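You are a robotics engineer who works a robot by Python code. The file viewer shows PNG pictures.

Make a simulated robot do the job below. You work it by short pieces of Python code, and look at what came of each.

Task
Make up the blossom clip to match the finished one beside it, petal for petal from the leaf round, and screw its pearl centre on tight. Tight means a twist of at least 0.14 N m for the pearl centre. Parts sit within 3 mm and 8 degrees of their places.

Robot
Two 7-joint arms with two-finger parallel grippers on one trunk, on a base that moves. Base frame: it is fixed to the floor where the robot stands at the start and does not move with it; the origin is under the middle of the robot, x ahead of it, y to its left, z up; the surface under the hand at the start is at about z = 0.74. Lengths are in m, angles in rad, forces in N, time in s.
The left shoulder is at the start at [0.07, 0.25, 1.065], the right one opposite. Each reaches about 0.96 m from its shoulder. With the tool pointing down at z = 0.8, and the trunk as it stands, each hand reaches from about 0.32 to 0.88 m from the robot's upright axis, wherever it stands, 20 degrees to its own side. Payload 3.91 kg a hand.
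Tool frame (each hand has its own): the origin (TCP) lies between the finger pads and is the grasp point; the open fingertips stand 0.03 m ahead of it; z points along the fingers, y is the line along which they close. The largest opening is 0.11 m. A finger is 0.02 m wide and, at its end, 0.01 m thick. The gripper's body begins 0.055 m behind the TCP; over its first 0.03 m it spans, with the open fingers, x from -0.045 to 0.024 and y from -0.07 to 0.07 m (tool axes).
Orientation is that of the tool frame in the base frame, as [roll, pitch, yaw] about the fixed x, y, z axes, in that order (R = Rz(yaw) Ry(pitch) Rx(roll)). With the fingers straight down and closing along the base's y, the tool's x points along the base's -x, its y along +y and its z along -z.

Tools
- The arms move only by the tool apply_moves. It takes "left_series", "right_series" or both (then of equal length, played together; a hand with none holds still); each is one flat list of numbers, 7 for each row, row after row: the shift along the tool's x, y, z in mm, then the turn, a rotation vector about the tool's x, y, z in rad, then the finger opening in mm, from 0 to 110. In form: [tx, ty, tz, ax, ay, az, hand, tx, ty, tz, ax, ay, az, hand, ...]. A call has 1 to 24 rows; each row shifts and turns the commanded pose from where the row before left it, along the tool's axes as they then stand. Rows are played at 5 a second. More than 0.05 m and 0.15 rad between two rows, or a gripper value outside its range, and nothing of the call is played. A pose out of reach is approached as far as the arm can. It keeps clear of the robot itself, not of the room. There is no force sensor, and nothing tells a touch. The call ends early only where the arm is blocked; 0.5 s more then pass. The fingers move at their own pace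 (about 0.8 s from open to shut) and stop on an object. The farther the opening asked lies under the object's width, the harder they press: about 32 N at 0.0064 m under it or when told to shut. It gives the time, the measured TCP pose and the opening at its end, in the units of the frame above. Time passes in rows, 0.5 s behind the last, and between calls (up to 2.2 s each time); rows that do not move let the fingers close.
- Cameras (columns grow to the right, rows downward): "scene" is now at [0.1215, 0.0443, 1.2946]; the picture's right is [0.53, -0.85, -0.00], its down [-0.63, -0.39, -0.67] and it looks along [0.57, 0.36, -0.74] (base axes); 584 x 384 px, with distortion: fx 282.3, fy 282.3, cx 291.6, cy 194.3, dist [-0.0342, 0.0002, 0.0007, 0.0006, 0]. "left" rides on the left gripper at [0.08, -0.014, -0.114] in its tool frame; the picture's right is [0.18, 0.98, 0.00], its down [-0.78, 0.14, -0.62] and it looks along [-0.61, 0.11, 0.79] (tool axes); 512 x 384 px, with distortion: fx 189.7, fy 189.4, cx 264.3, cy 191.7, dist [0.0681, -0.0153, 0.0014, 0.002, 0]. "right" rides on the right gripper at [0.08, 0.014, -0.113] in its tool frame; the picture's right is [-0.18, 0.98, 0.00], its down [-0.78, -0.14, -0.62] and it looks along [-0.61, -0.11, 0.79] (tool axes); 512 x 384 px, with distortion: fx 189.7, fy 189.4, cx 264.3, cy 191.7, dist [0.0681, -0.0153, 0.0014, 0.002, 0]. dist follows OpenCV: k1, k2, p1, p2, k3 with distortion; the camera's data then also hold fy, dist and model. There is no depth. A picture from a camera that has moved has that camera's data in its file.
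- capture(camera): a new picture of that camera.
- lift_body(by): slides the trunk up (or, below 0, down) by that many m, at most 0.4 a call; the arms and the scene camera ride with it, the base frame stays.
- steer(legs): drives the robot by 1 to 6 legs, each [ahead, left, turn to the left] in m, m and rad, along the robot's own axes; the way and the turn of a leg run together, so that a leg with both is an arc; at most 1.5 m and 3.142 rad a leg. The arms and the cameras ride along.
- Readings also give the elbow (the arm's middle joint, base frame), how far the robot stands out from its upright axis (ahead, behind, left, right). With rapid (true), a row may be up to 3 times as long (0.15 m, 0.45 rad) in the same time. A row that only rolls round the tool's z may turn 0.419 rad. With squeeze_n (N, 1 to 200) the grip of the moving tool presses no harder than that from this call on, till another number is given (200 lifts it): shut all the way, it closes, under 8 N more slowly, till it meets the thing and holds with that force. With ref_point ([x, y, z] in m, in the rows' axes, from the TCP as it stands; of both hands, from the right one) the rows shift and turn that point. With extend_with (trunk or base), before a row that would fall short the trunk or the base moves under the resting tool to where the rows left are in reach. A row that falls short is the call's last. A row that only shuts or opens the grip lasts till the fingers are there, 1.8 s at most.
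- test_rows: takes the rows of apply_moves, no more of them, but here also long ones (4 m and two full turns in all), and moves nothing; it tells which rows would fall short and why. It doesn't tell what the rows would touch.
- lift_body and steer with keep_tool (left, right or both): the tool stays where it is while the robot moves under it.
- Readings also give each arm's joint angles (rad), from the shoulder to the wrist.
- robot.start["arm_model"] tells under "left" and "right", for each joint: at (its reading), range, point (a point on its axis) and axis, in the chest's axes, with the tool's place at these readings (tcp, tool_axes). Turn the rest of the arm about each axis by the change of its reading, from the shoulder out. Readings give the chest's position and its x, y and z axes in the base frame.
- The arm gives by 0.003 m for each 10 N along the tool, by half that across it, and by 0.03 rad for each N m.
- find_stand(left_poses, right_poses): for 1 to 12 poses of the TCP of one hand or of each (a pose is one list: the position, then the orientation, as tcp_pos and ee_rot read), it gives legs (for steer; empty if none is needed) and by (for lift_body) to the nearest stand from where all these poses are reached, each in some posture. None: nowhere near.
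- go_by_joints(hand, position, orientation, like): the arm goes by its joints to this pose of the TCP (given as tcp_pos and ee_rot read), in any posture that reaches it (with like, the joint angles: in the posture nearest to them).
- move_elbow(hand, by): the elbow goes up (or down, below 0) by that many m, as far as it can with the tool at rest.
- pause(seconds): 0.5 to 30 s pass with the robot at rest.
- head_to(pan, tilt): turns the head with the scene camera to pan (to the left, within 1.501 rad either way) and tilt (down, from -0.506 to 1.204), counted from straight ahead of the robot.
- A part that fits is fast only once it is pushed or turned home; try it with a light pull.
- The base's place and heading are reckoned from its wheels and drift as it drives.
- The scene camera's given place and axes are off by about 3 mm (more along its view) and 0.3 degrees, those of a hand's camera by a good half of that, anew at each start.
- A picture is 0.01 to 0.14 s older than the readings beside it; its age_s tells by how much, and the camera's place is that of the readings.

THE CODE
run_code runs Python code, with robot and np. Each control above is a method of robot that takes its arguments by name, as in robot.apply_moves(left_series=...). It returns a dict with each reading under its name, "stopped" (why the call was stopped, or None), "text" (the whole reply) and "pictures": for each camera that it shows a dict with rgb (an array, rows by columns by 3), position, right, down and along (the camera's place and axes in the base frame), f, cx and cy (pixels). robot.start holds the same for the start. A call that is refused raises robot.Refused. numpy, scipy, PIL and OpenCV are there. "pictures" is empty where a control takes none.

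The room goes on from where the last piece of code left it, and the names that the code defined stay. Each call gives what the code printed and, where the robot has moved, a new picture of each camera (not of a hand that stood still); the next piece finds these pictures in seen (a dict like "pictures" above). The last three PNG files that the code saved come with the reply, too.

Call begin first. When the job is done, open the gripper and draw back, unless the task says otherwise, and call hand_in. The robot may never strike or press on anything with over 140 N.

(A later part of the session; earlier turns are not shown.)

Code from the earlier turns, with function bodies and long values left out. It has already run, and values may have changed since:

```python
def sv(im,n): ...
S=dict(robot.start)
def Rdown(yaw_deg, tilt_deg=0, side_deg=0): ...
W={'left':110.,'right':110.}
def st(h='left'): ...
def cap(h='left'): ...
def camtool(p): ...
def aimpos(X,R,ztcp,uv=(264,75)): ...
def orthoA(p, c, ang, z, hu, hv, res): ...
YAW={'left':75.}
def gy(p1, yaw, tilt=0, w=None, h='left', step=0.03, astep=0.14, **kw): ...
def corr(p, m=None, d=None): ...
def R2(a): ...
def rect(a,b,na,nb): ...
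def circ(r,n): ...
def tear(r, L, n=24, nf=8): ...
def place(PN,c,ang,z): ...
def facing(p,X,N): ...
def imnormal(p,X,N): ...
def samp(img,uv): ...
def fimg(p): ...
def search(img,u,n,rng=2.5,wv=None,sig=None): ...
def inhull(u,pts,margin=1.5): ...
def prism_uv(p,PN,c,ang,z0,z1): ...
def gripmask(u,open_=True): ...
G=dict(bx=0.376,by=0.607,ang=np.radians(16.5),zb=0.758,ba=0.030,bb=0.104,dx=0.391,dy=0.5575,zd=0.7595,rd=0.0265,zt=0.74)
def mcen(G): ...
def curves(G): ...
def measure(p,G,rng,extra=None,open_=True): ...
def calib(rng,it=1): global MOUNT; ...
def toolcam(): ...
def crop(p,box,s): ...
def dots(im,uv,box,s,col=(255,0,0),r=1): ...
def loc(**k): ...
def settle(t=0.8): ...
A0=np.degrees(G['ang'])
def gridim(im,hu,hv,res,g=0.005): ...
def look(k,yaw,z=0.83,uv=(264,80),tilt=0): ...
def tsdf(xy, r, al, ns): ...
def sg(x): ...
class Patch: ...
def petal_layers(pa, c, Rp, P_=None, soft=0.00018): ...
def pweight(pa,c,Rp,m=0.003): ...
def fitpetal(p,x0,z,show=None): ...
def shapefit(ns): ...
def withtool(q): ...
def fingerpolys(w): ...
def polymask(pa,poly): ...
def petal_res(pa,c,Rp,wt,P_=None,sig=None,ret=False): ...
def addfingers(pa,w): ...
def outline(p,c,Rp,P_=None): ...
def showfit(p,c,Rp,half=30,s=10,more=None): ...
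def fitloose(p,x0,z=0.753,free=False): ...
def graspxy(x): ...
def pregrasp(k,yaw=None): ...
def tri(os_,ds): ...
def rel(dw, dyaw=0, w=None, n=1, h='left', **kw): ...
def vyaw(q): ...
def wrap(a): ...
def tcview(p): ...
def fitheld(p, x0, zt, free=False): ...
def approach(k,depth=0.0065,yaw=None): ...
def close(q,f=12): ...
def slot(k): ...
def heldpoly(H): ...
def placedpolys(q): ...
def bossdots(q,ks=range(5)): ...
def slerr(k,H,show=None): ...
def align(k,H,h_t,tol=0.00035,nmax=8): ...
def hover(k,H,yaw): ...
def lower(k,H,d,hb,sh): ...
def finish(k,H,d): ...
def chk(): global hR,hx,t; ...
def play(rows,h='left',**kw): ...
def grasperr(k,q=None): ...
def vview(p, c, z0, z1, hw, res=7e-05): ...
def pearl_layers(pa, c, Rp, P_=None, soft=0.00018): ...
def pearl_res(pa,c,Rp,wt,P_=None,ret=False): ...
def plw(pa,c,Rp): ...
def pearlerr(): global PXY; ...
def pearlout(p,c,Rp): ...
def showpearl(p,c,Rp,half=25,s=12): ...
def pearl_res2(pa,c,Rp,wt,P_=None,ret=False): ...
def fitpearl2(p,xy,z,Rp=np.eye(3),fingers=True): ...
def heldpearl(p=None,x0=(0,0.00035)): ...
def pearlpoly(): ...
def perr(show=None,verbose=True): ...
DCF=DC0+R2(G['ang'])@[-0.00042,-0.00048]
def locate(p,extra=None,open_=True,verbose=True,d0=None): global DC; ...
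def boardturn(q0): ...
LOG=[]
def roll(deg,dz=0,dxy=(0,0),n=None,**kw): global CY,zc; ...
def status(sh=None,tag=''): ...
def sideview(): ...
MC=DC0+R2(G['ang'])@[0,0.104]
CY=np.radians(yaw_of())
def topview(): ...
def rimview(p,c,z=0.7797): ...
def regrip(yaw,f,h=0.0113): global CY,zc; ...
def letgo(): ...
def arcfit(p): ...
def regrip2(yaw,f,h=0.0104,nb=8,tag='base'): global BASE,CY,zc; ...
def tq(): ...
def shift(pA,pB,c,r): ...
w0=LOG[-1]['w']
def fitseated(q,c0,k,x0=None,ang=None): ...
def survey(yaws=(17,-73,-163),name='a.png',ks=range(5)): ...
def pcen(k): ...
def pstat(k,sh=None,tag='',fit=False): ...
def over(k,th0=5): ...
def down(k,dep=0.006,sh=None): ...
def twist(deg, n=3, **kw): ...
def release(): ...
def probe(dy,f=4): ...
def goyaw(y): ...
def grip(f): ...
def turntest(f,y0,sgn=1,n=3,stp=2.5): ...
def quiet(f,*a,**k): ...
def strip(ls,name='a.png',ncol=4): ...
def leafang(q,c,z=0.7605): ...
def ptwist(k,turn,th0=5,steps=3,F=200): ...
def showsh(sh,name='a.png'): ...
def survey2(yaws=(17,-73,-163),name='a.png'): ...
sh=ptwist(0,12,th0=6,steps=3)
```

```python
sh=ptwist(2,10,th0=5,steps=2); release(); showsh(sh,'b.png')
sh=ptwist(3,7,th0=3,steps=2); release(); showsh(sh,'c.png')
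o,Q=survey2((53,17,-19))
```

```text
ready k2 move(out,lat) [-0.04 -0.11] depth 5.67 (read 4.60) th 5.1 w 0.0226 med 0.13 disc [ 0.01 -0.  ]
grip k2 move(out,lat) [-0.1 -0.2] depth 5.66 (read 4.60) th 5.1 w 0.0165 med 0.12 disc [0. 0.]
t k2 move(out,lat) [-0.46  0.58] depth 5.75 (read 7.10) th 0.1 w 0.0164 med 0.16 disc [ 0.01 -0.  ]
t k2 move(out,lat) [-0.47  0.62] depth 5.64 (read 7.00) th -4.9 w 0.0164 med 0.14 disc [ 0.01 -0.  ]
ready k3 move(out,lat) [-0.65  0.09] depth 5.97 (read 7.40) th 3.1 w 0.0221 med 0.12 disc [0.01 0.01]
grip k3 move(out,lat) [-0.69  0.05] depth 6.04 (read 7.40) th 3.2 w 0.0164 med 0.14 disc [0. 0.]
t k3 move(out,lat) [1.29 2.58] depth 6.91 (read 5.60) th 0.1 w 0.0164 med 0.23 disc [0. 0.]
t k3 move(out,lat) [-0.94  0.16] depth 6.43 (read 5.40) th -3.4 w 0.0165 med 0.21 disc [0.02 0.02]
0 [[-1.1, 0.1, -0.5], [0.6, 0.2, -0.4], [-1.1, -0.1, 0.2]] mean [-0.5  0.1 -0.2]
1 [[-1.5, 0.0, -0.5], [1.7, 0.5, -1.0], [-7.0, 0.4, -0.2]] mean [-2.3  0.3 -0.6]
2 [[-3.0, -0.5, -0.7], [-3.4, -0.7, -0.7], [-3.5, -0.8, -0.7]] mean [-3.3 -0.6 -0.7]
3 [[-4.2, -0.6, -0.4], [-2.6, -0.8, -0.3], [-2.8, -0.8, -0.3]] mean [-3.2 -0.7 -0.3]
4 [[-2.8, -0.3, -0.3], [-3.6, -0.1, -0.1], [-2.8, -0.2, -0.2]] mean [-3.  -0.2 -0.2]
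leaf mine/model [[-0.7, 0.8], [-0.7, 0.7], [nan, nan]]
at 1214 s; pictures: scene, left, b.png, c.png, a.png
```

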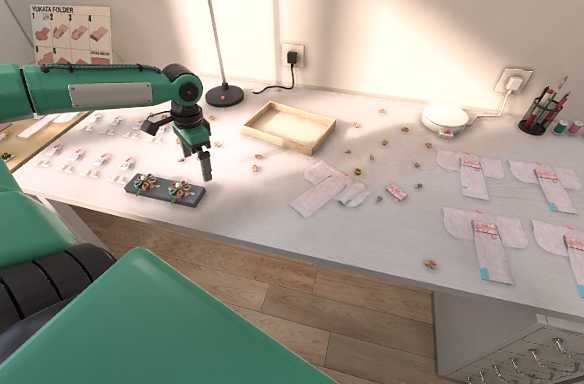

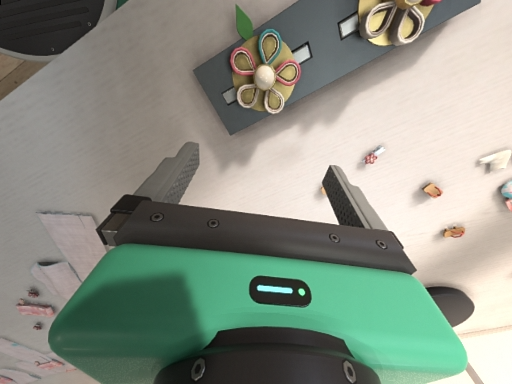

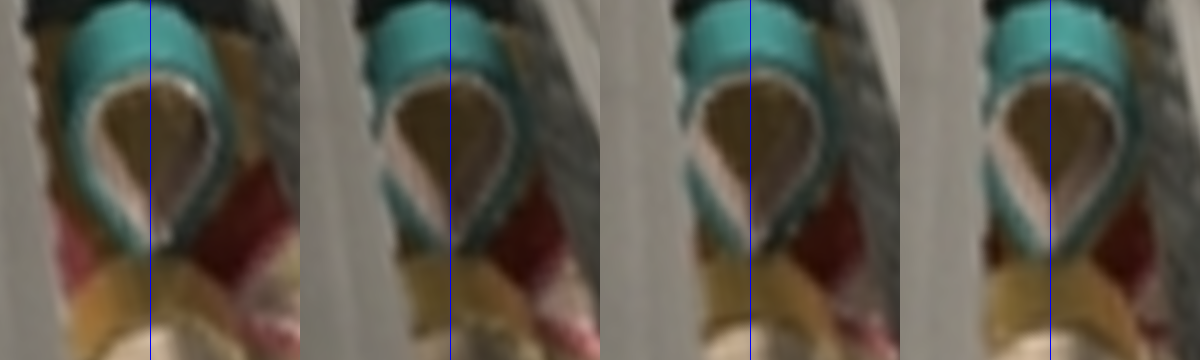

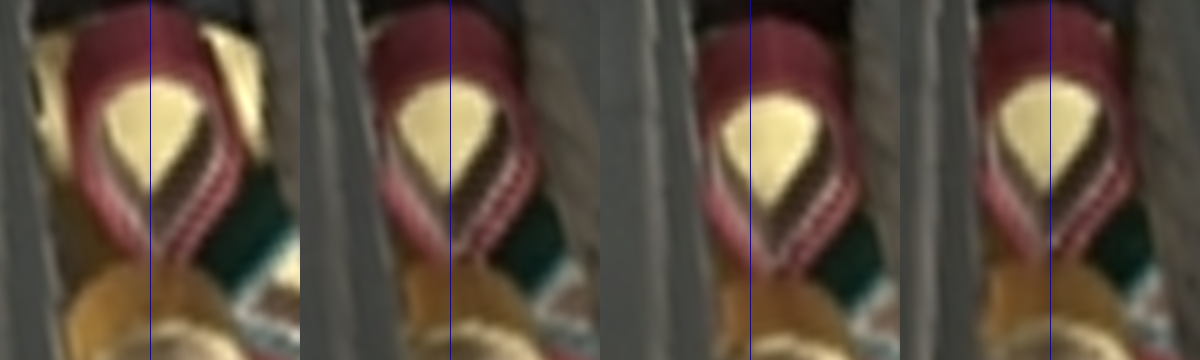

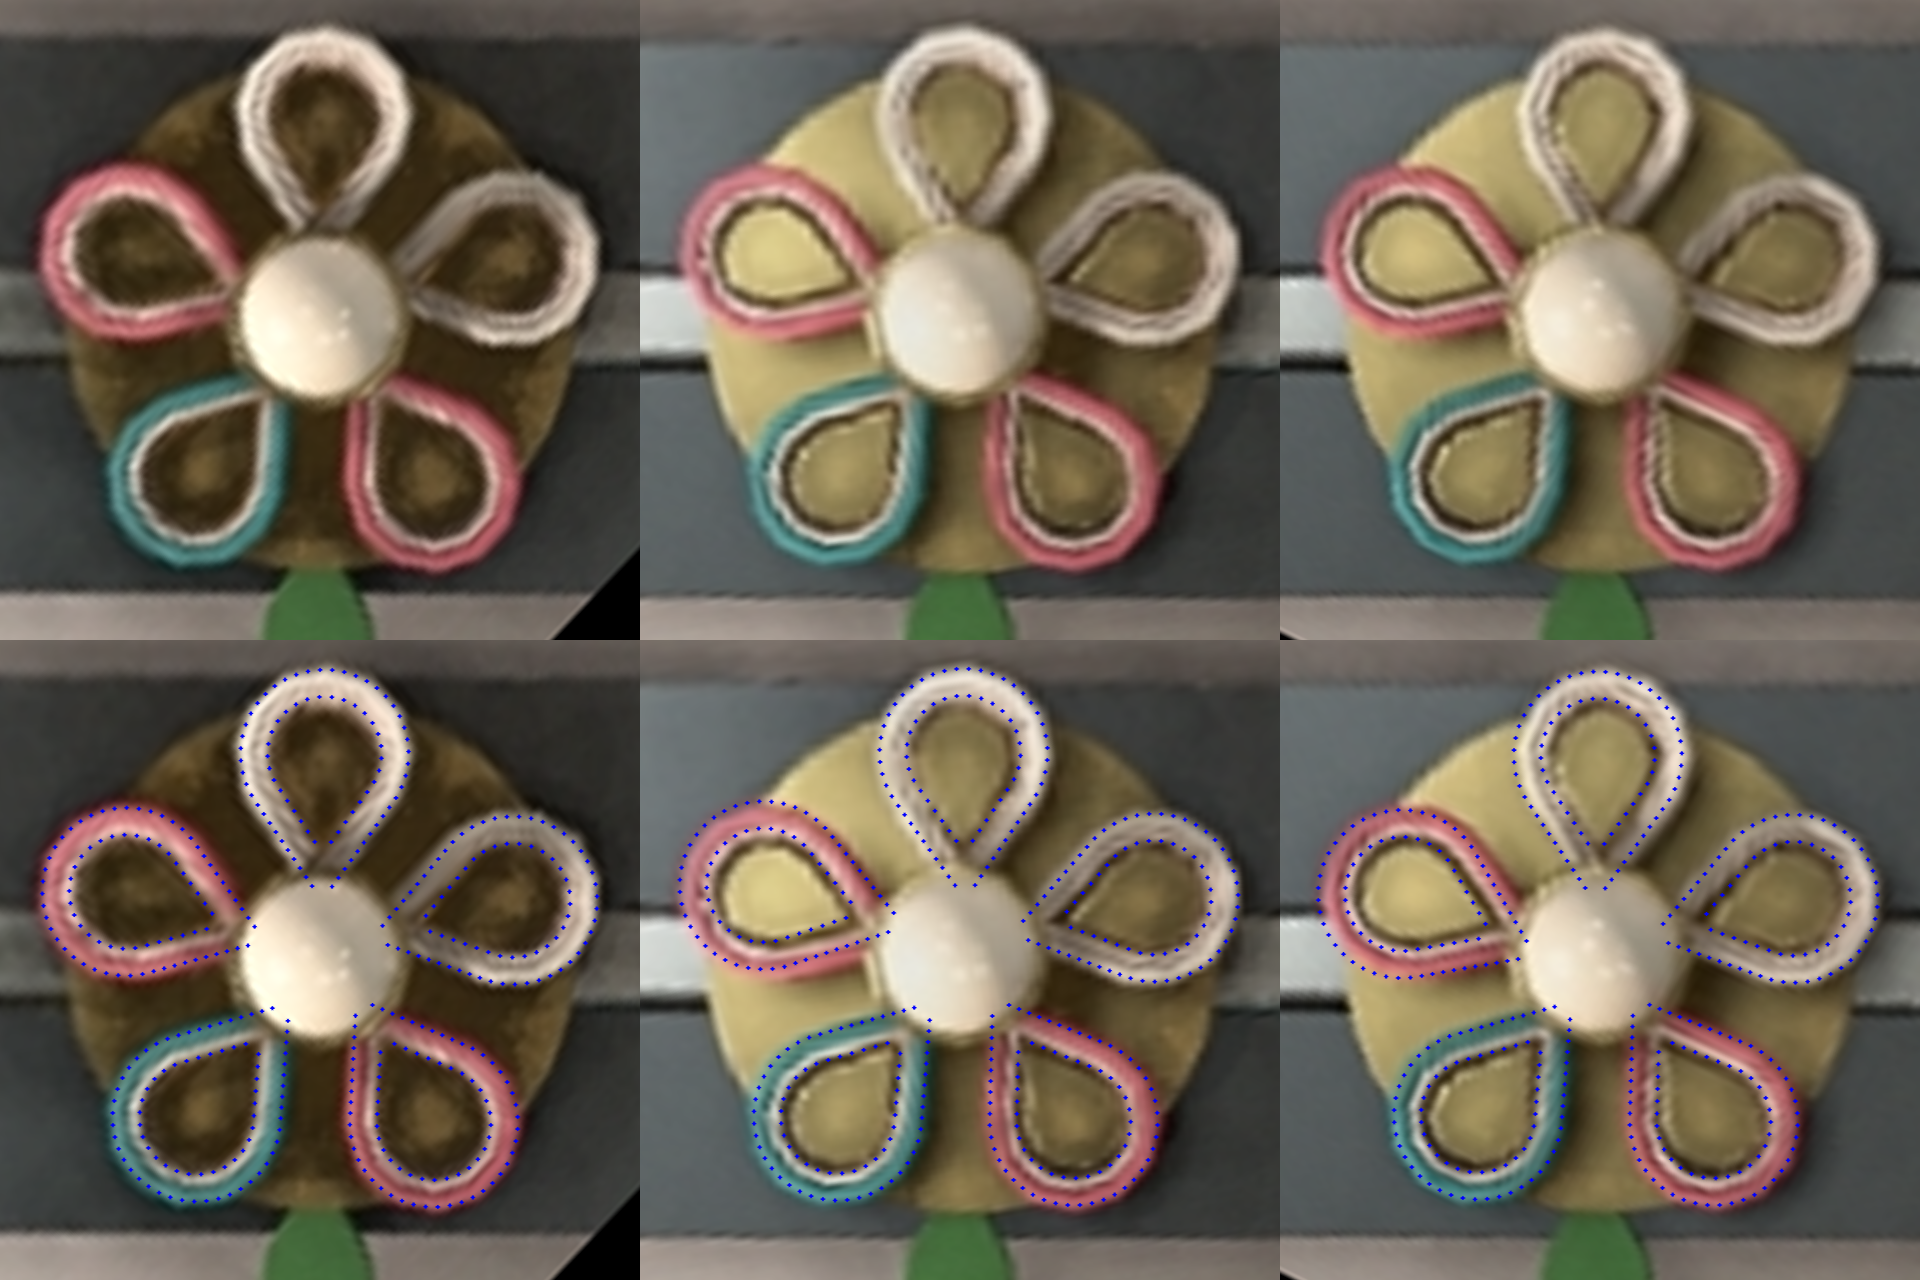

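```python
gy([*DCF,0.85],YAW['left'],0,w=27)
r=quiet(regrip2,48,4,h=0.0108,nb=2)
WS=[(np.degrees(vyaw(r[0])),S['left_width'],r[0]['w'])]
for i in range(4): quiet(probe,4.5)
print(np.round(WS,4))
def fitflat(WS):
    y=np.array([w[0] for w in WS]); w=np.array([(w[1]+w[2])/2 for w in WS])*1000; best=None
    for y0 in np.arange(y.mean()-22,y.mean()+22,0.1):
        d=np.abs((y-y0+22.5)%45-22.5); e=((17.7*np.cos(np.radians(22.5-d))-w)**2).sum()
        if best is None or e<best[0]: best=(e,y0)
    return best
print(fitflat(WS))
```

```text
[[4.81512e+01 1.72000e-02 1.72000e-02]
 [4.33000e+01 1.68000e-02 1.68000e-02]
 [3.91000e+01 1.64000e-02 1.64000e-02]
 [3.47000e+01 1.68000e-02 1.68000e-02]
 [3.00000e+01 1.72000e-02 1.72000e-02]]
(np.float64(0.0020436273950523386), np.float64(38.95024410805939))
at 1248 s; pictures: scene, left
```

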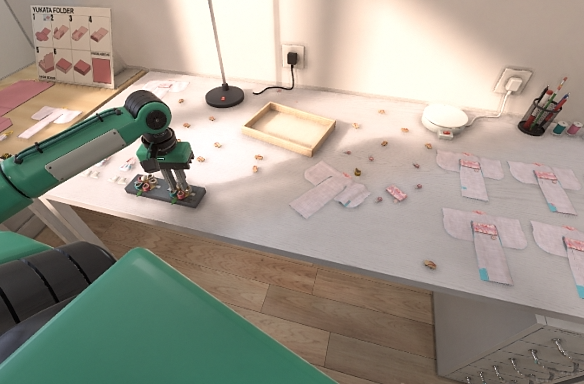

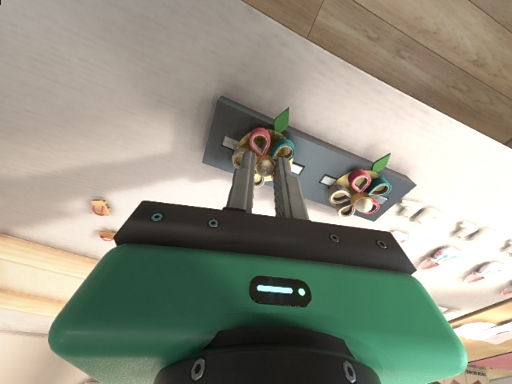

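```python
FL=39.0
def adv(ws,tot):
    dw=(ws[-1]-min(ws[0],ws[1]))*1000; dl=22.5-np.degrees(np.arccos(min(1,(16.35+max(dw,0))/17.7))); return tot-dl
for f in (7,10,13):
    ws=quiet(turntest,f,FL,1,3); a=adv(ws,7.5); print(f,'from',round(FL,1),np.round(np.array(ws)*1000,2),'advance',round(a,1))
    FL-=max(0,a)
strip(LOG[-12:])
```

```text
7 from 39.0 [16.3 16.5 16.7 16.9] advance 1.7
10 from 37.3 [16.4 16.3 16.8 17. ] advance 0.6
13 from 36.7 [16.3 16.3 16.4 16.7] advance 3.9
at 1273 s; pictures: scene, a.png
```

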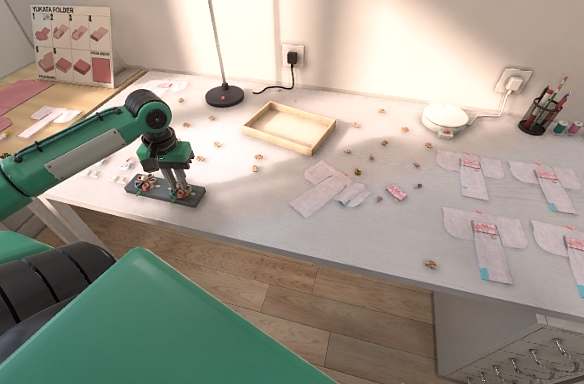

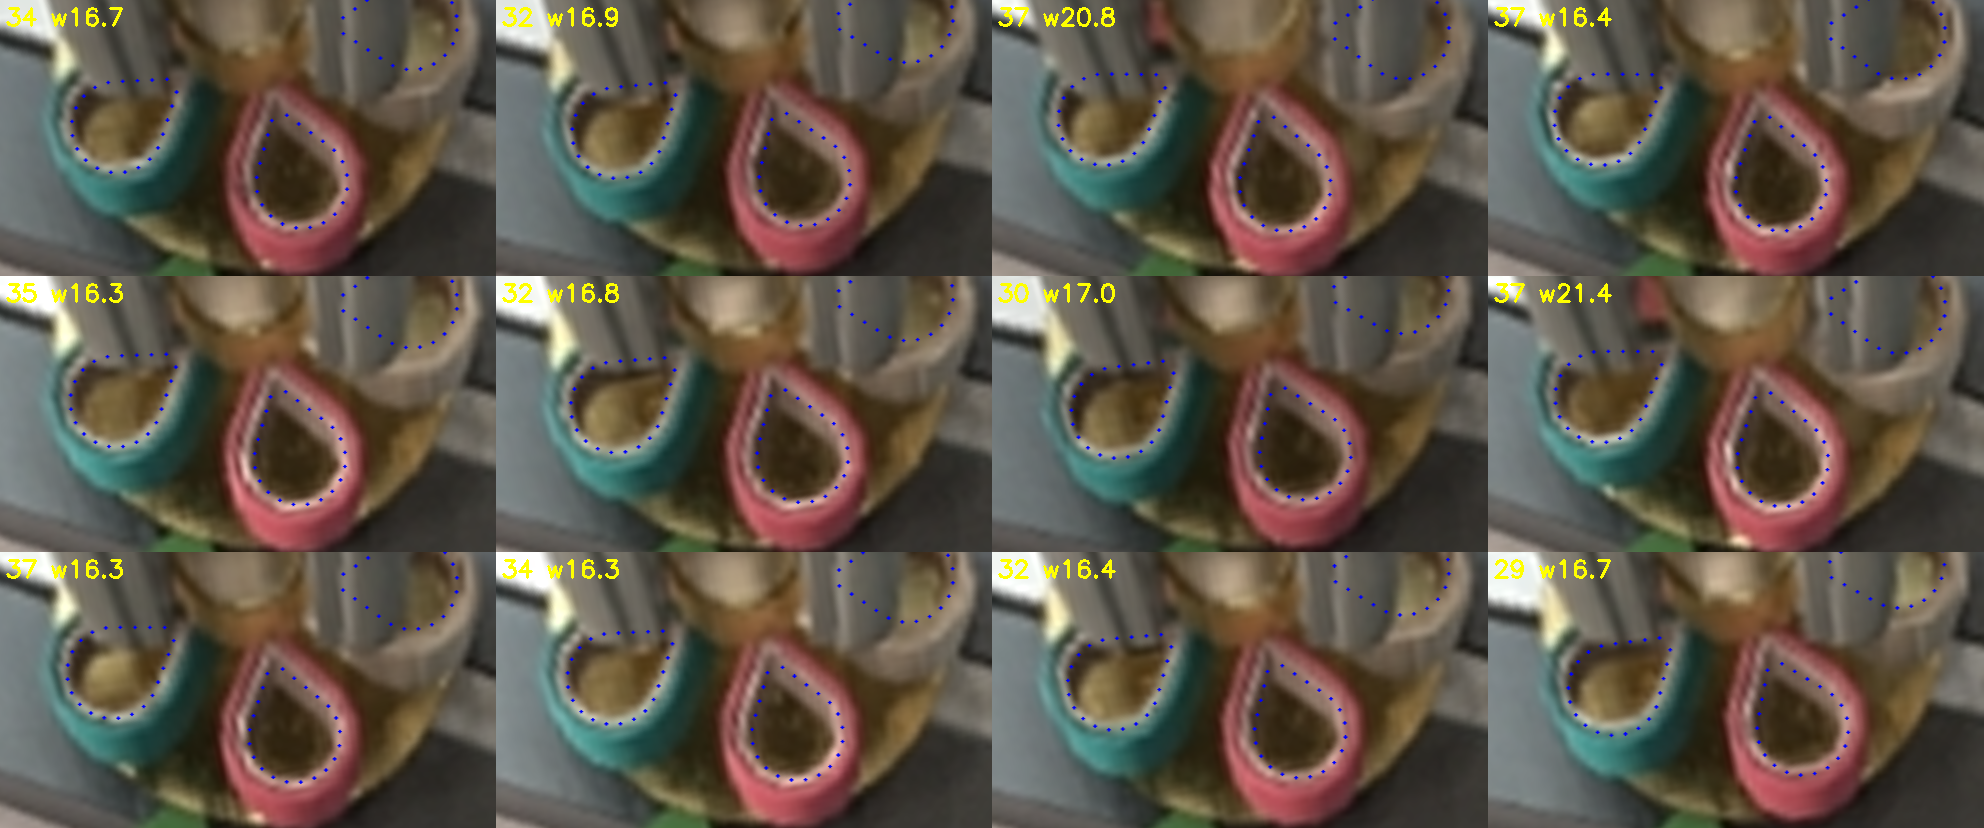

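```python
for f in (16,19):
    ws=quiet(turntest,f,FL,1,3); a=adv(ws,7.5); print(f,'from',round(FL,1),np.round(np.array(ws)*1000,2),'advance',round(a,1))
    FL-=max(0,a)
    if FL<26: break
strip(LOG[-8:],'b.png')
letgo(); o,Q=survey2((53,17,-19))
```

```text
16 from 32.8 [16.1 16.1 16.4 16.9] advance -0.7
19 from 32.8 [15.9 15.9 16.  16.5] advance 1.7
0 [[-1.7, -0.1, -0.0], [0.5, -0.3, 0.4], [-5.0, -1.0, 1.0]] mean [-2.  -0.5  0.5]
1 [[-2.2, 0.0, -0.7], [-2.0, -0.3, -0.6], [-7.9, 0.3, -0.1]] mean [-4.  -0.  -0.4]
2 [[-2.6, -0.3, -1.0], [-1.5, -0.5, -0.9], [-2.6, -0.7, -0.8]] mean [-2.2 -0.5 -0.9]
3 [[-2.9, -0.8, -0.8], [-2.3, -0.8, -0.6], [-1.2, -0.8, -0.5]] mean [-2.1 -0.8 -0.6]
4 [[-3.5, -0.5, -0.3], [-2.8, -0.5, -0.3], [-1.2, -0.4, -0.4]] mean [-2.5 -0.5 -0.3]
leaf mine/model [[-1.4, 0.7], [-1.3, 0.8], [nan, nan]]
at 1299 s; pictures: scene, left, b.png, a.png
```

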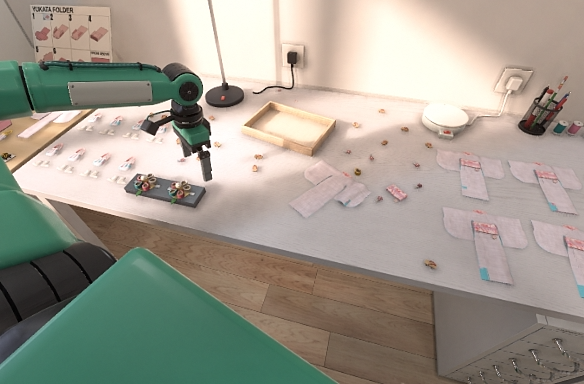

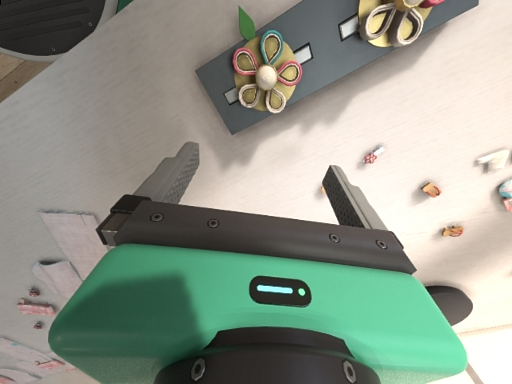

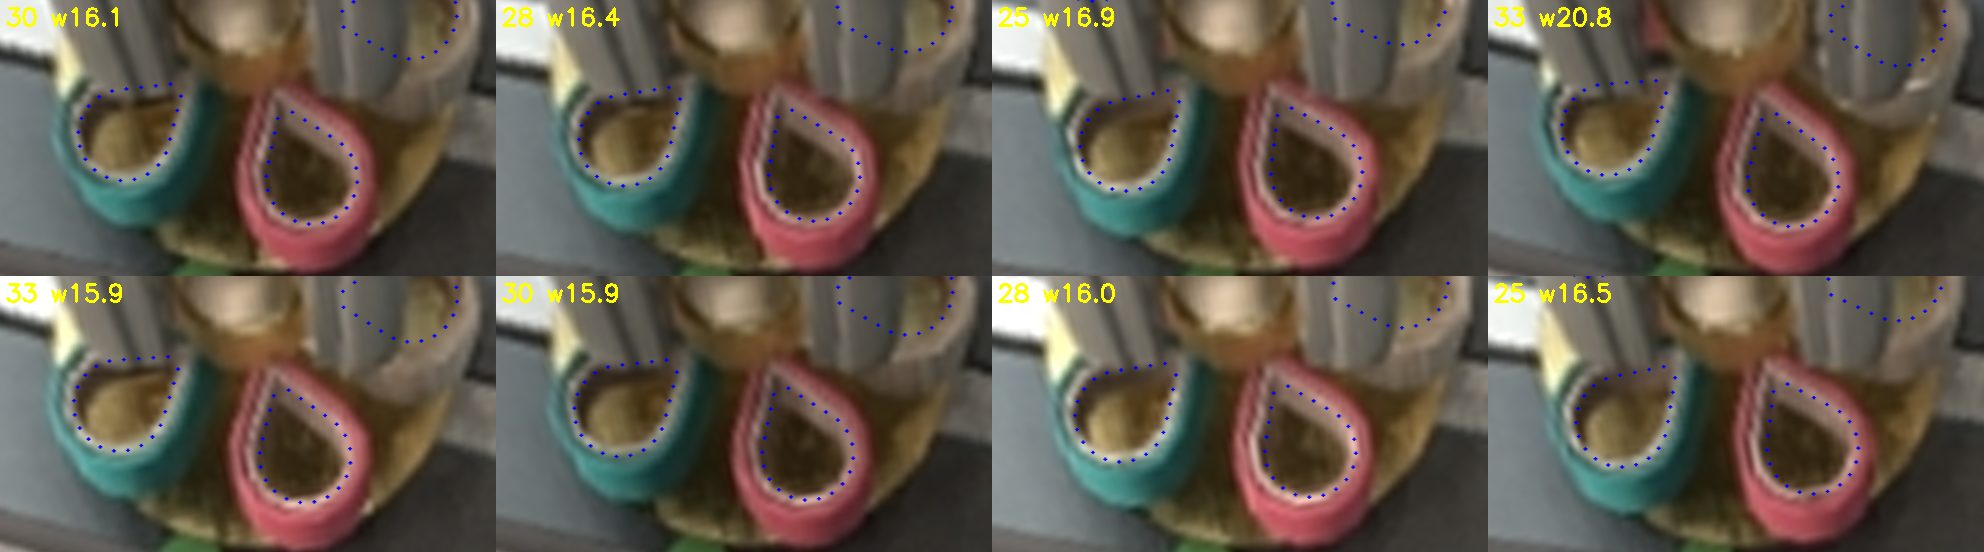

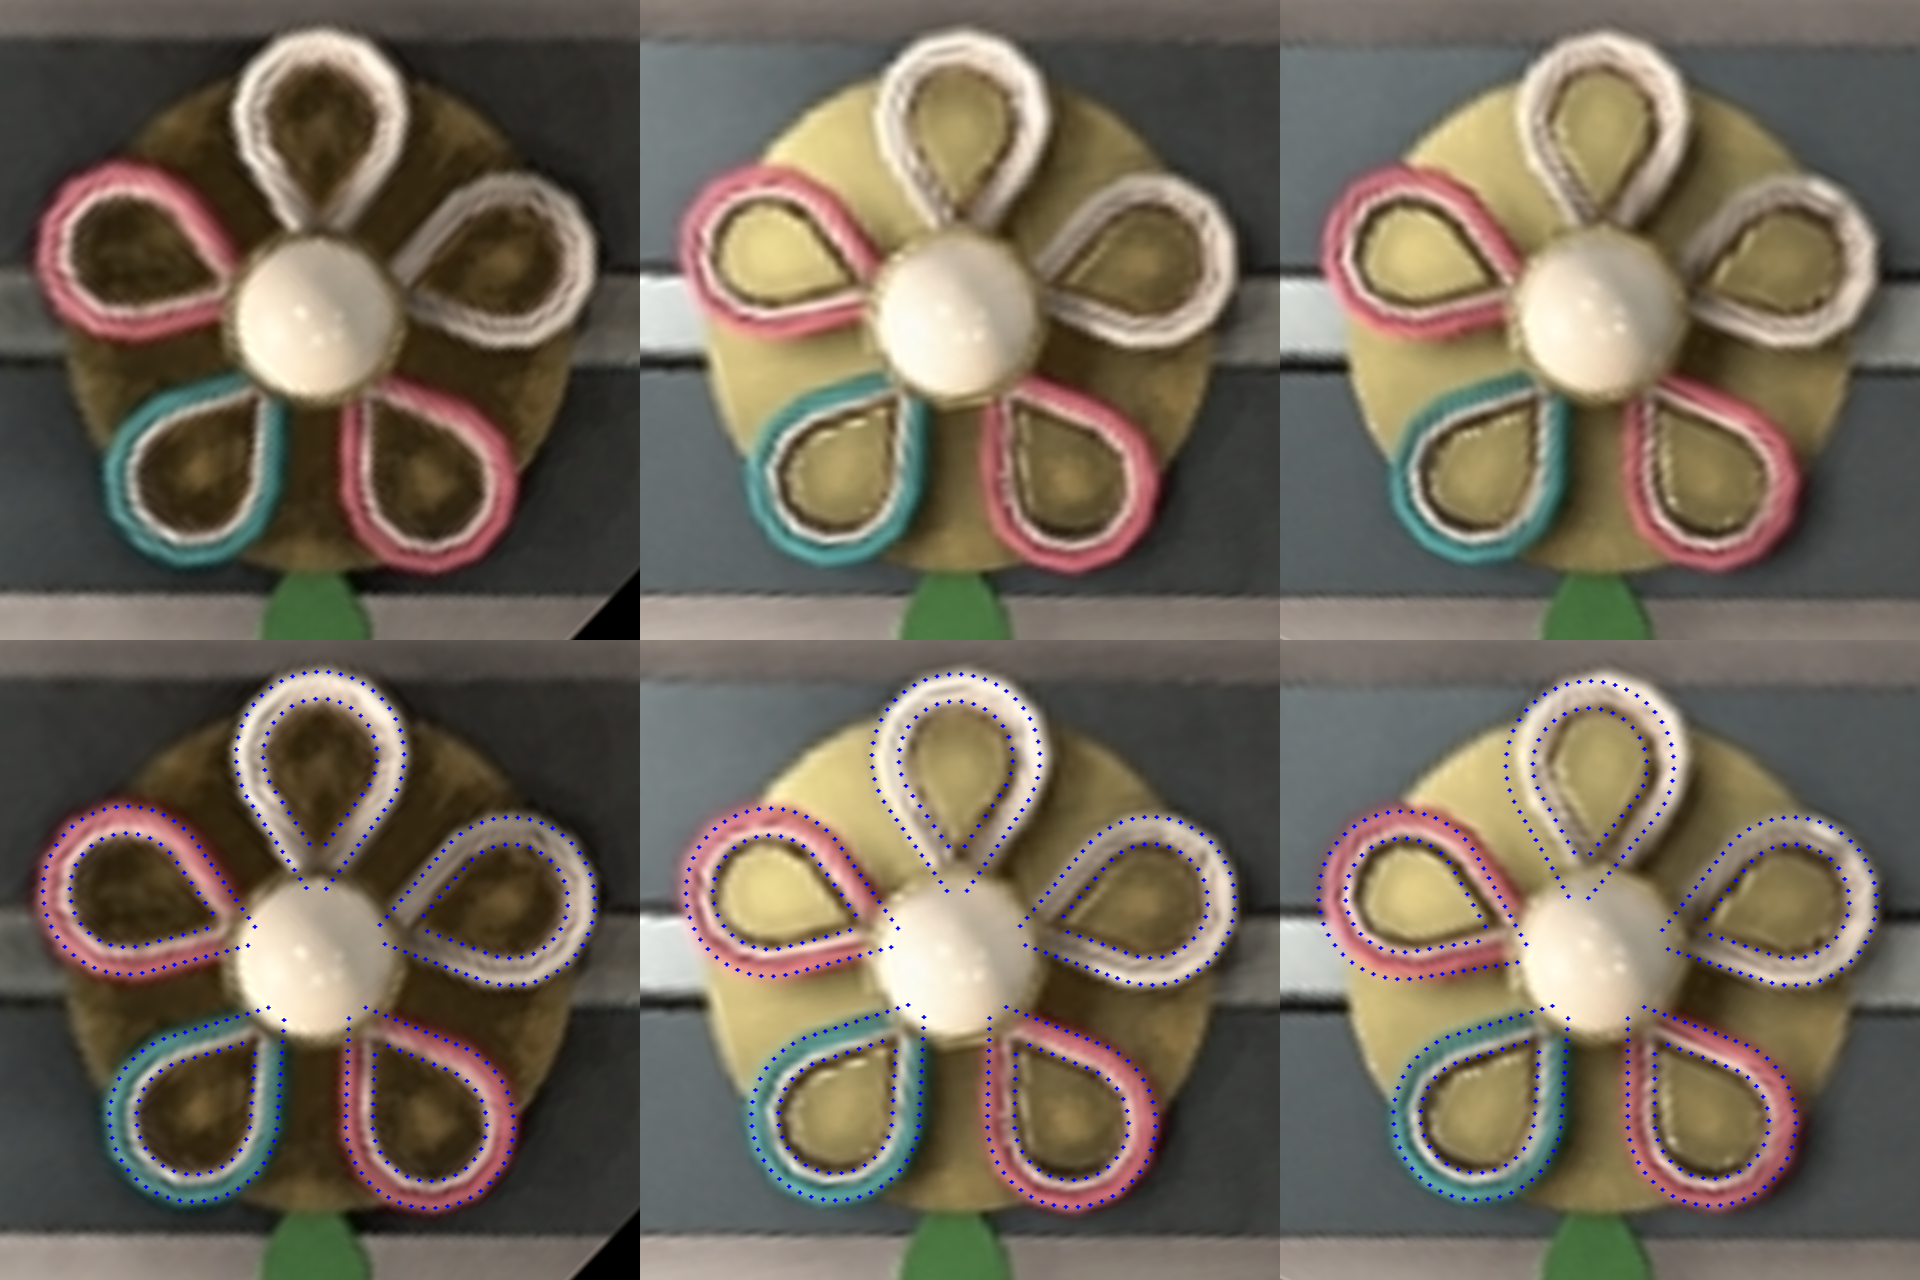

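```python
gy([*DCF,0.85],YAW['left'],0,w=27)
r=quiet(regrip2,42,4,h=0.0108,nb=2)
WS=[(np.degrees(vyaw(r[0])),S['left_width'],r[0]['w'])]
for i in range(4): quiet(probe,4.5)
print(np.round(WS,4)); e,FL=fitflat(WS); print(e,FL)
W['left']=23; roll(0,n=2,squeeze_n=200); settle(0.6)
roll(np.degrees(CY)-(FL+6)); settle(0.5); B=[]
for i in range(22):
    roll(3); settle(0.6); q,d,hb,v=quiet(status,None,'free'); B.append((np.degrees(CY),LOG[-1]['lr']*1e3,LOG[-1]['lc']*1e3))
    if np.linalg.norm(d)>0.001: roll(0,dxy=d*0.5)
print(np.round(B,1).tolist(),np.mean(B[1:],0),np.std(B[1:],0))
```

```text
[[4.20833e+01 1.70000e-02 1.70000e-02]
 [3.74000e+01 1.65000e-02 1.65000e-02]
 [3.28000e+01 1.67000e-02 1.67000e-02]
 [2.88000e+01 1.70000e-02 1.70000e-02]
 [2.39000e+01 1.73000e-02 1.73000e-02]]
0.01363170361056306 35.696653010613375
[[38.7, 3.2, 3.7], [35.7, 2.6, 5.2], [32.7, 3.9, 3.7], [29.7, 2.3, 3.7], [26.7, 2.6, 5.3], [23.7, 5.0, 4.9], [20.7, 3.4, 4.1], [17.7, 3.7, 2.7], [14.7, 4.1, 5.5], [11.7, 3.4, 4.0], [8.7, 2.8, 4.1], [5.7, 5.2, 3.6], [2.7, 3.5, 4.8], [-0.3, 3.7, 5.5], [-3.3, 5.1, 3.4], [-6.3, 3.4, 4.7], [-9.3, 2.8, 3.6], [-12.3, 2.1, 5.1], [-15.3, 5.5, 3.9], [-18.3, 4.9, 4.0], [-21.3, 2.2, 4.8], [-24.3, 4.6, 3.2]] [5.69665301 3.65931342 4.27665235] [18.16590212  1.02755396  0.78551798]
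at 1363 s; pictures: scene, left
```

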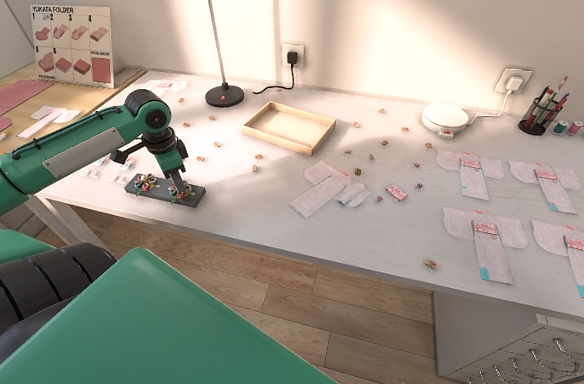

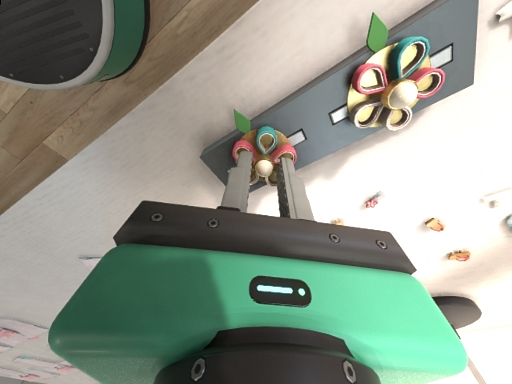

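```python
roll(np.degrees(CY)-(FL+6)); settle(0.4); roll(3); settle(0.5); roll(3); settle(0.5); q,d,hb,v=status(None,'o')
if np.linalg.norm(d)>0.0005 or abs(hb-0.0108)>0.0006: roll(0,dxy=d*0.6,dz=(0.0108-hb)*0.7); settle(0.5)
q,d,hb,v=grip(200); w0=q['w']
for i in range(7):
    roll(3); settle(0.6); q,d,hb,v=status(None,'s9')
    if q['w']>w0+0.0006 or abs(np.degrees(v[2]))>1.2 or np.linalg.norm(d)>0.0015: break
strip(LOG[-8:],'a.png')
```

```text
Traceback (most recent call last):
  File "code118", line 1, in <module>
    roll(np.degrees(CY)-(FL+6)); settle(0.4); roll(3); settle(0.5); roll(3); settle(0.5); q,d,hb,v=status(None,'o')
                                 ~~~~~~^^^^^
  File "code13", line 2, in settle
    def settle(t=0.8): return upd(robot.pause(seconds=t))
                                  ~~~~~~~~~~~^^^^^^^^^^^
Refused: 0.4 is not a number from 0.5 to 30
at 1365 s; pictures: scene, left
```

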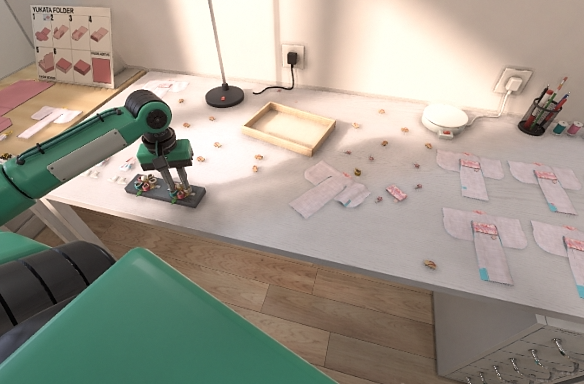

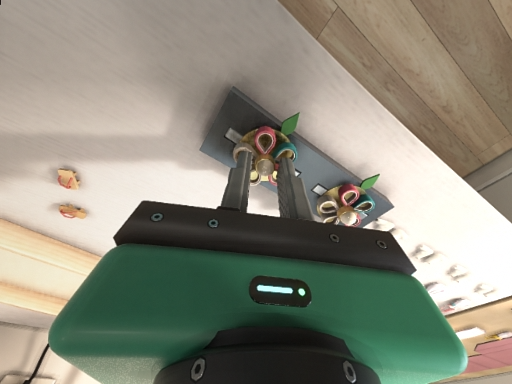

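```python
print(np.degrees(CY)); roll(3); settle(0.5); roll(3); settle(0.5); q,d,hb,v=status(None,'o')
if np.linalg.norm(d)>0.0005 or abs(hb-0.0108)>0.0006: roll(0,dxy=d*0.6,dz=(0.0108-hb)*0.7); settle(0.5)
q,d,hb,v=grip(200); w0=q['w']
for i in range(7):
    roll(3); settle(0.6); q,d,hb,v=status(None,'s9')
    if q['w']>w0+0.0006 or abs(np.degrees(v[2]))>1.2 or np.linalg.norm(d)>0.0015: break
strip(LOG[-8:],'a.png')
```

```text
41.696653010613375
o cmd yaw 35.7 lag mrad read 5.6 cam 4.9 vis 5.6 | h 10.43 read 10.09 cmd 10.63 | off [-0.3 -0.7] | board [-1.8 -0.8] -0.27 med 0.19 w 0.0229 q7 0.887
g200 cmd yaw 35.7 lag mrad read 2.6 cam 3.3 vis 4.3 | h 10.58 read 9.79 cmd 10.89 | off [-0.5 -0.3] | board [-1.8 -0.9] -0.37 med 0.23 w 0.0160 q7 0.888
s9 cmd yaw 32.7 lag mrad read 4.9 cam 6.3 vis 7.4 | h 10.48 read 9.79 cmd 10.89 | off [-0.6 -0.2] | board [ 0.1 -0.6] -0.31 med 0.18 w 0.0159 q7 0.840
s9 cmd yaw 29.7 lag mrad read 9.3 cam 8.6 vis 9.5 | h 10.78 read 9.79 cmd 10.89 | off [-0.3 -0.2] | board [-1.  0.] -0.29 med 0.18 w 0.0159 q7 0.791
s9 cmd yaw 26.7 lag mrad read 4.6 cam 5.3 vis 6.3 | h 10.59 read 9.79 cmd 10.89 | off [-0.3 -0.1] | board [-0.6 -0.7] -0.32 med 0.17 w 0.0160 q7 0.737
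s9 cmd yaw 23.7 lag mrad read 8.0 cam 7.2 vis 8.1 | h 10.66 read 9.79 cmd 10.89 | off [-0.3 -0.1] | board [-0.8 -0. ] -0.28 med 0.17 w 0.0160 q7 0.684
s9 cmd yaw 20.7 lag mrad read 9.4 cam 10.8 vis 11.6 | h 10.52 read 9.79 cmd 10.89 | off [-0.1  0. ] | board [-1.5 -0.4] -0.32 med 0.19 w 0.0161 q7 0.637
s9 cmd yaw 17.7 lag mrad read 6.7 cam 7.3 vis 8.4 | h 10.67 read 9.89 cmd 10.89 | off [-0.1  0. ] | board [-1.1 -0.9] -0.35 med 0.18 w 0.0161 q7 0.583
s9 cmd yaw 14.7 lag mrad read 4.1 cam 5.5 vis 6.0 | h 10.68 read 9.89 cmd 10.89 | off [-0. -0.] | board [-1.7  0.1] -0.29 med 0.14 w 0.0161 q7 0.529
at 1378 s; pictures: scene, left, a.png
```

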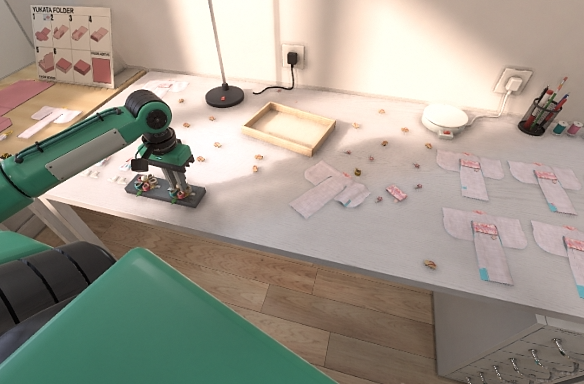

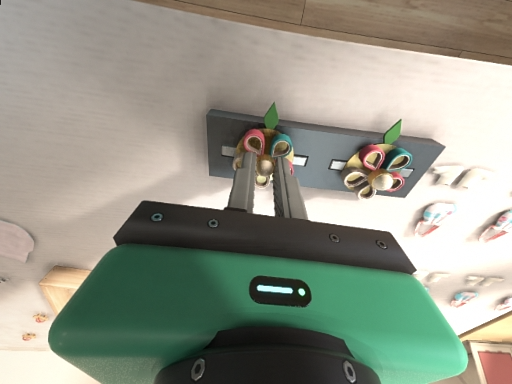

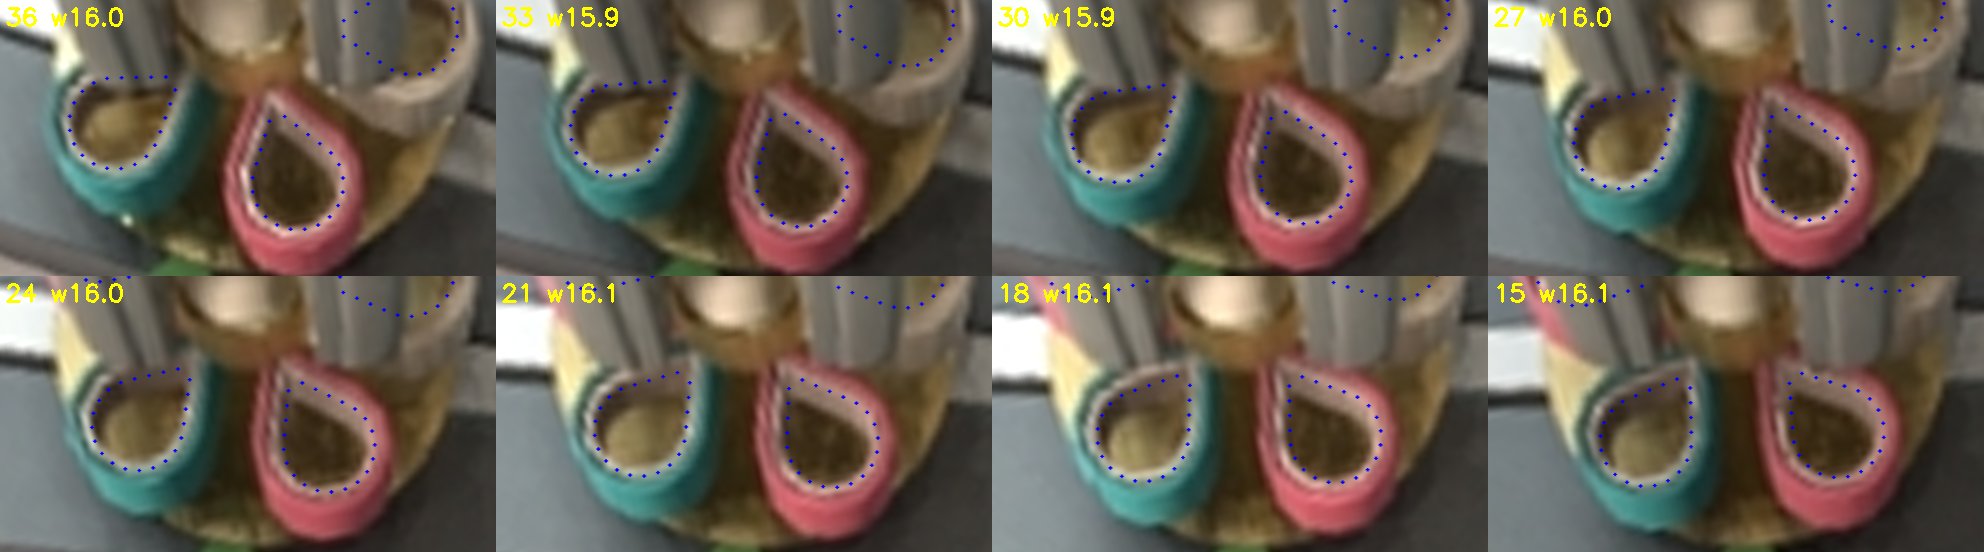

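```python
for i in range(24):
    roll(3,dxy=d*0.2); settle(0.5); q,d,hb,v=status(None,'s9')
    if q['w']>w0+0.0006 or abs(np.degrees(v[2]))>1.2 or np.linalg.norm(d)>0.0015: break
strip(LOG[-24::2],'a.png')
```

```text
s9 cmd yaw 11.7 lag mrad read 8.4 cam 8.9 vis 9.9 | h 10.77 read 9.99 cmd 10.89 | off [-0.2  0. ] | board [-1.1 -0. ] -0.4 med 0.16 w 0.0160 q7 0.485
s9 cmd yaw 8.7 lag mrad read 7.8 cam 6.2 vis 7.1 | h 10.57 read 9.89 cmd 10.89 | off [-0.3  0.1] | board [-0.8 -0.1] -0.39 med 0.22 w 0.0163 q7 0.424
s9 cmd yaw 5.7 lag mrad read -1.8 cam 1.7 vis 2.5 | h 10.87 read 9.99 cmd 10.89 | off [0.2 0.2] | board [-1.6 -0.6] -0.31 med 0.19 w 0.0164 q7 0.368
s9 cmd yaw 2.7 lag mrad read 5.5 cam 4.6 vis 5.8 | h 10.97 read 11.19 cmd 10.89 | off [0.4 0.3] | board [-0.2 -0.6] -0.39 med 0.16 w 0.0164 q7 0.326
s9 cmd yaw -0.3 lag mrad read 8.9 cam 10.0 vis 10.6 | h 10.88 read 11.29 cmd 10.89 | off [0.4 0.4] | board [-1.6 -0. ] -0.3 med 0.17 w 0.0165 q7 0.271
s9 cmd yaw -3.3 lag mrad read 6.1 cam 5.4 vis 6.5 | h 10.92 read 11.19 cmd 10.89 | off [0.4 0.2] | board [-0.2 -0.4] -0.37 med 0.17 w 0.0168 q7 0.216
at 1384 s; pictures: scene, left, a.png
```

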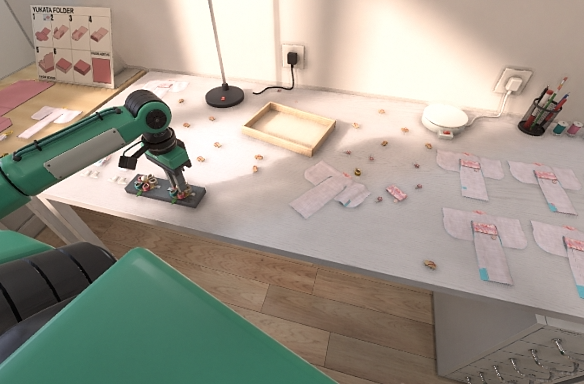

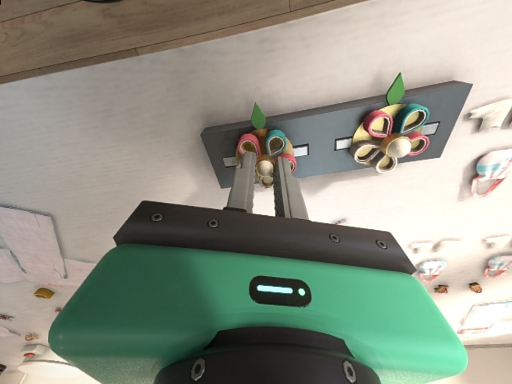

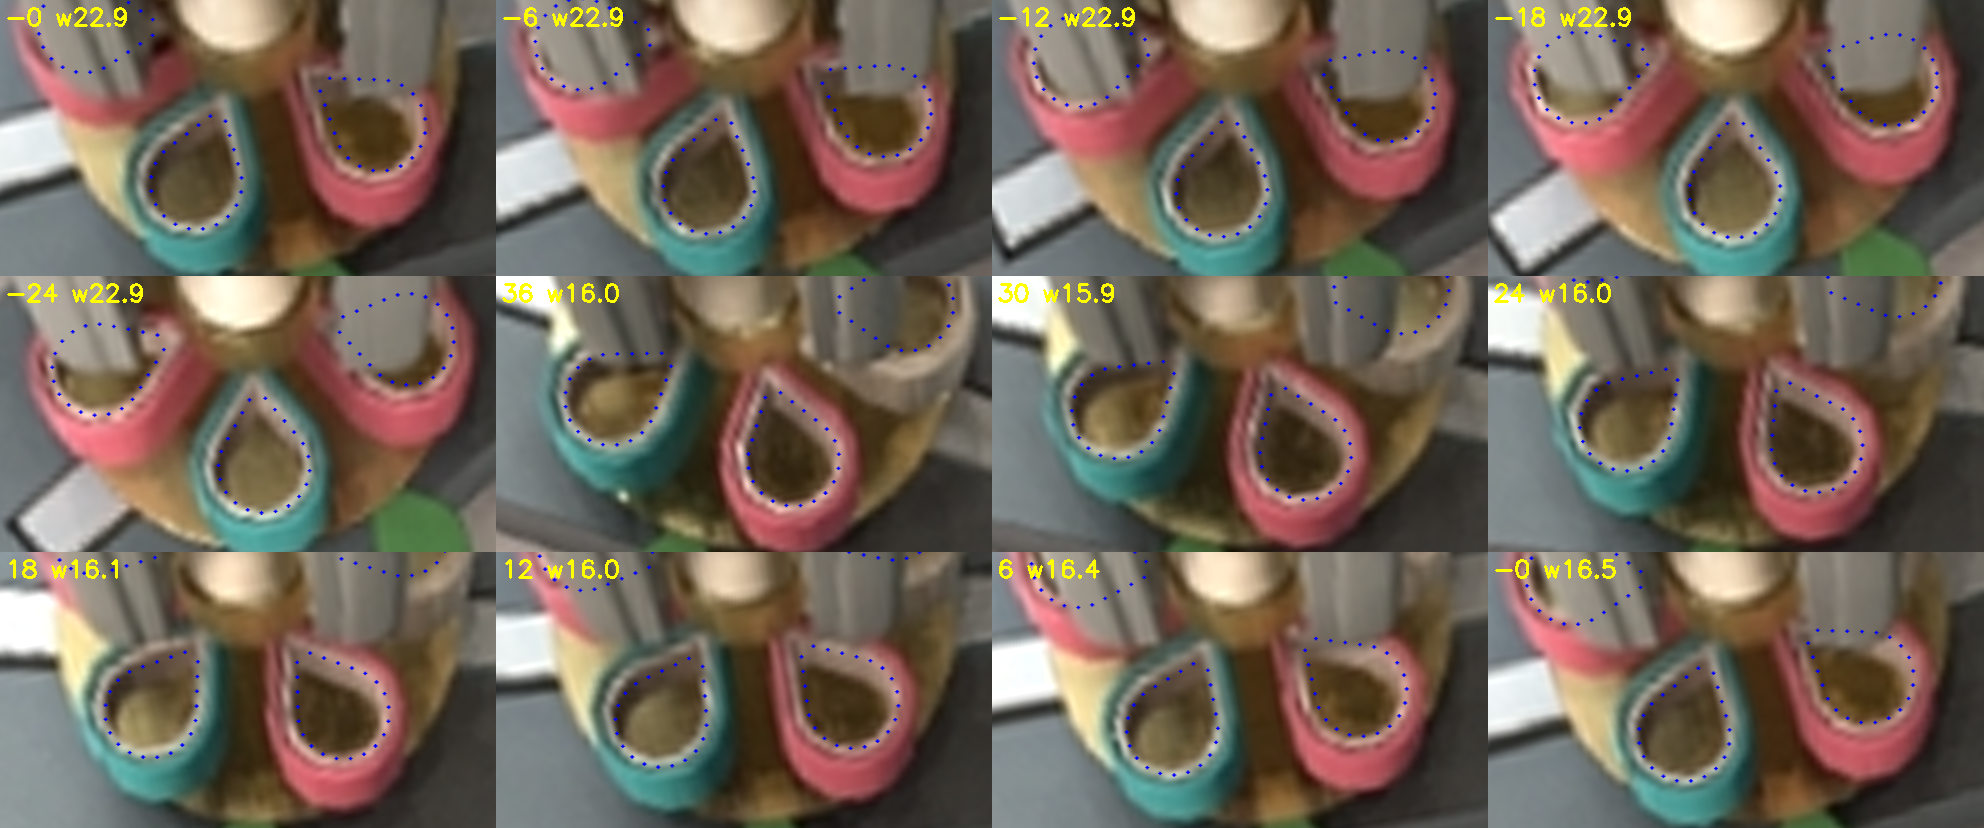

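```python
letgo(); o,Q=survey2((-19,17,53))
```

```text
0 [[0.9, -0.2, 0.2], [4.5, -0.1, -0.5], [2.9, -0.3, -0.5]] mean [ 2.8 -0.2 -0.2]
1 [[-5.4, 0.2, -0.0], [-0.6, -0.1, 0.5], [0.9, -0.1, -0.5]] mean [-1.7 -0.  -0. ]
2 [[0.5, -0.7, -0.6], [0.8, -0.6, -0.6], [0.9, -0.3, -0.6]] mean [ 0.7 -0.6 -0.6]
3 [[1.9, -0.7, -0.3], [1.4, -0.6, -0.4], [0.2, -0.4, -0.6]] mean [ 1.2 -0.6 -0.4]
4 [[0.3, -0.2, -0.3], [-2.8, -0.1, -0.4], [-0.3, -0.2, -0.7]] mean [-0.9 -0.2 -0.5]
leaf mine/model [[nan, nan], [-0.6, 0.9], [-0.8, 0.8]]
at 1393 s; pictures: scene, left, a.png
```

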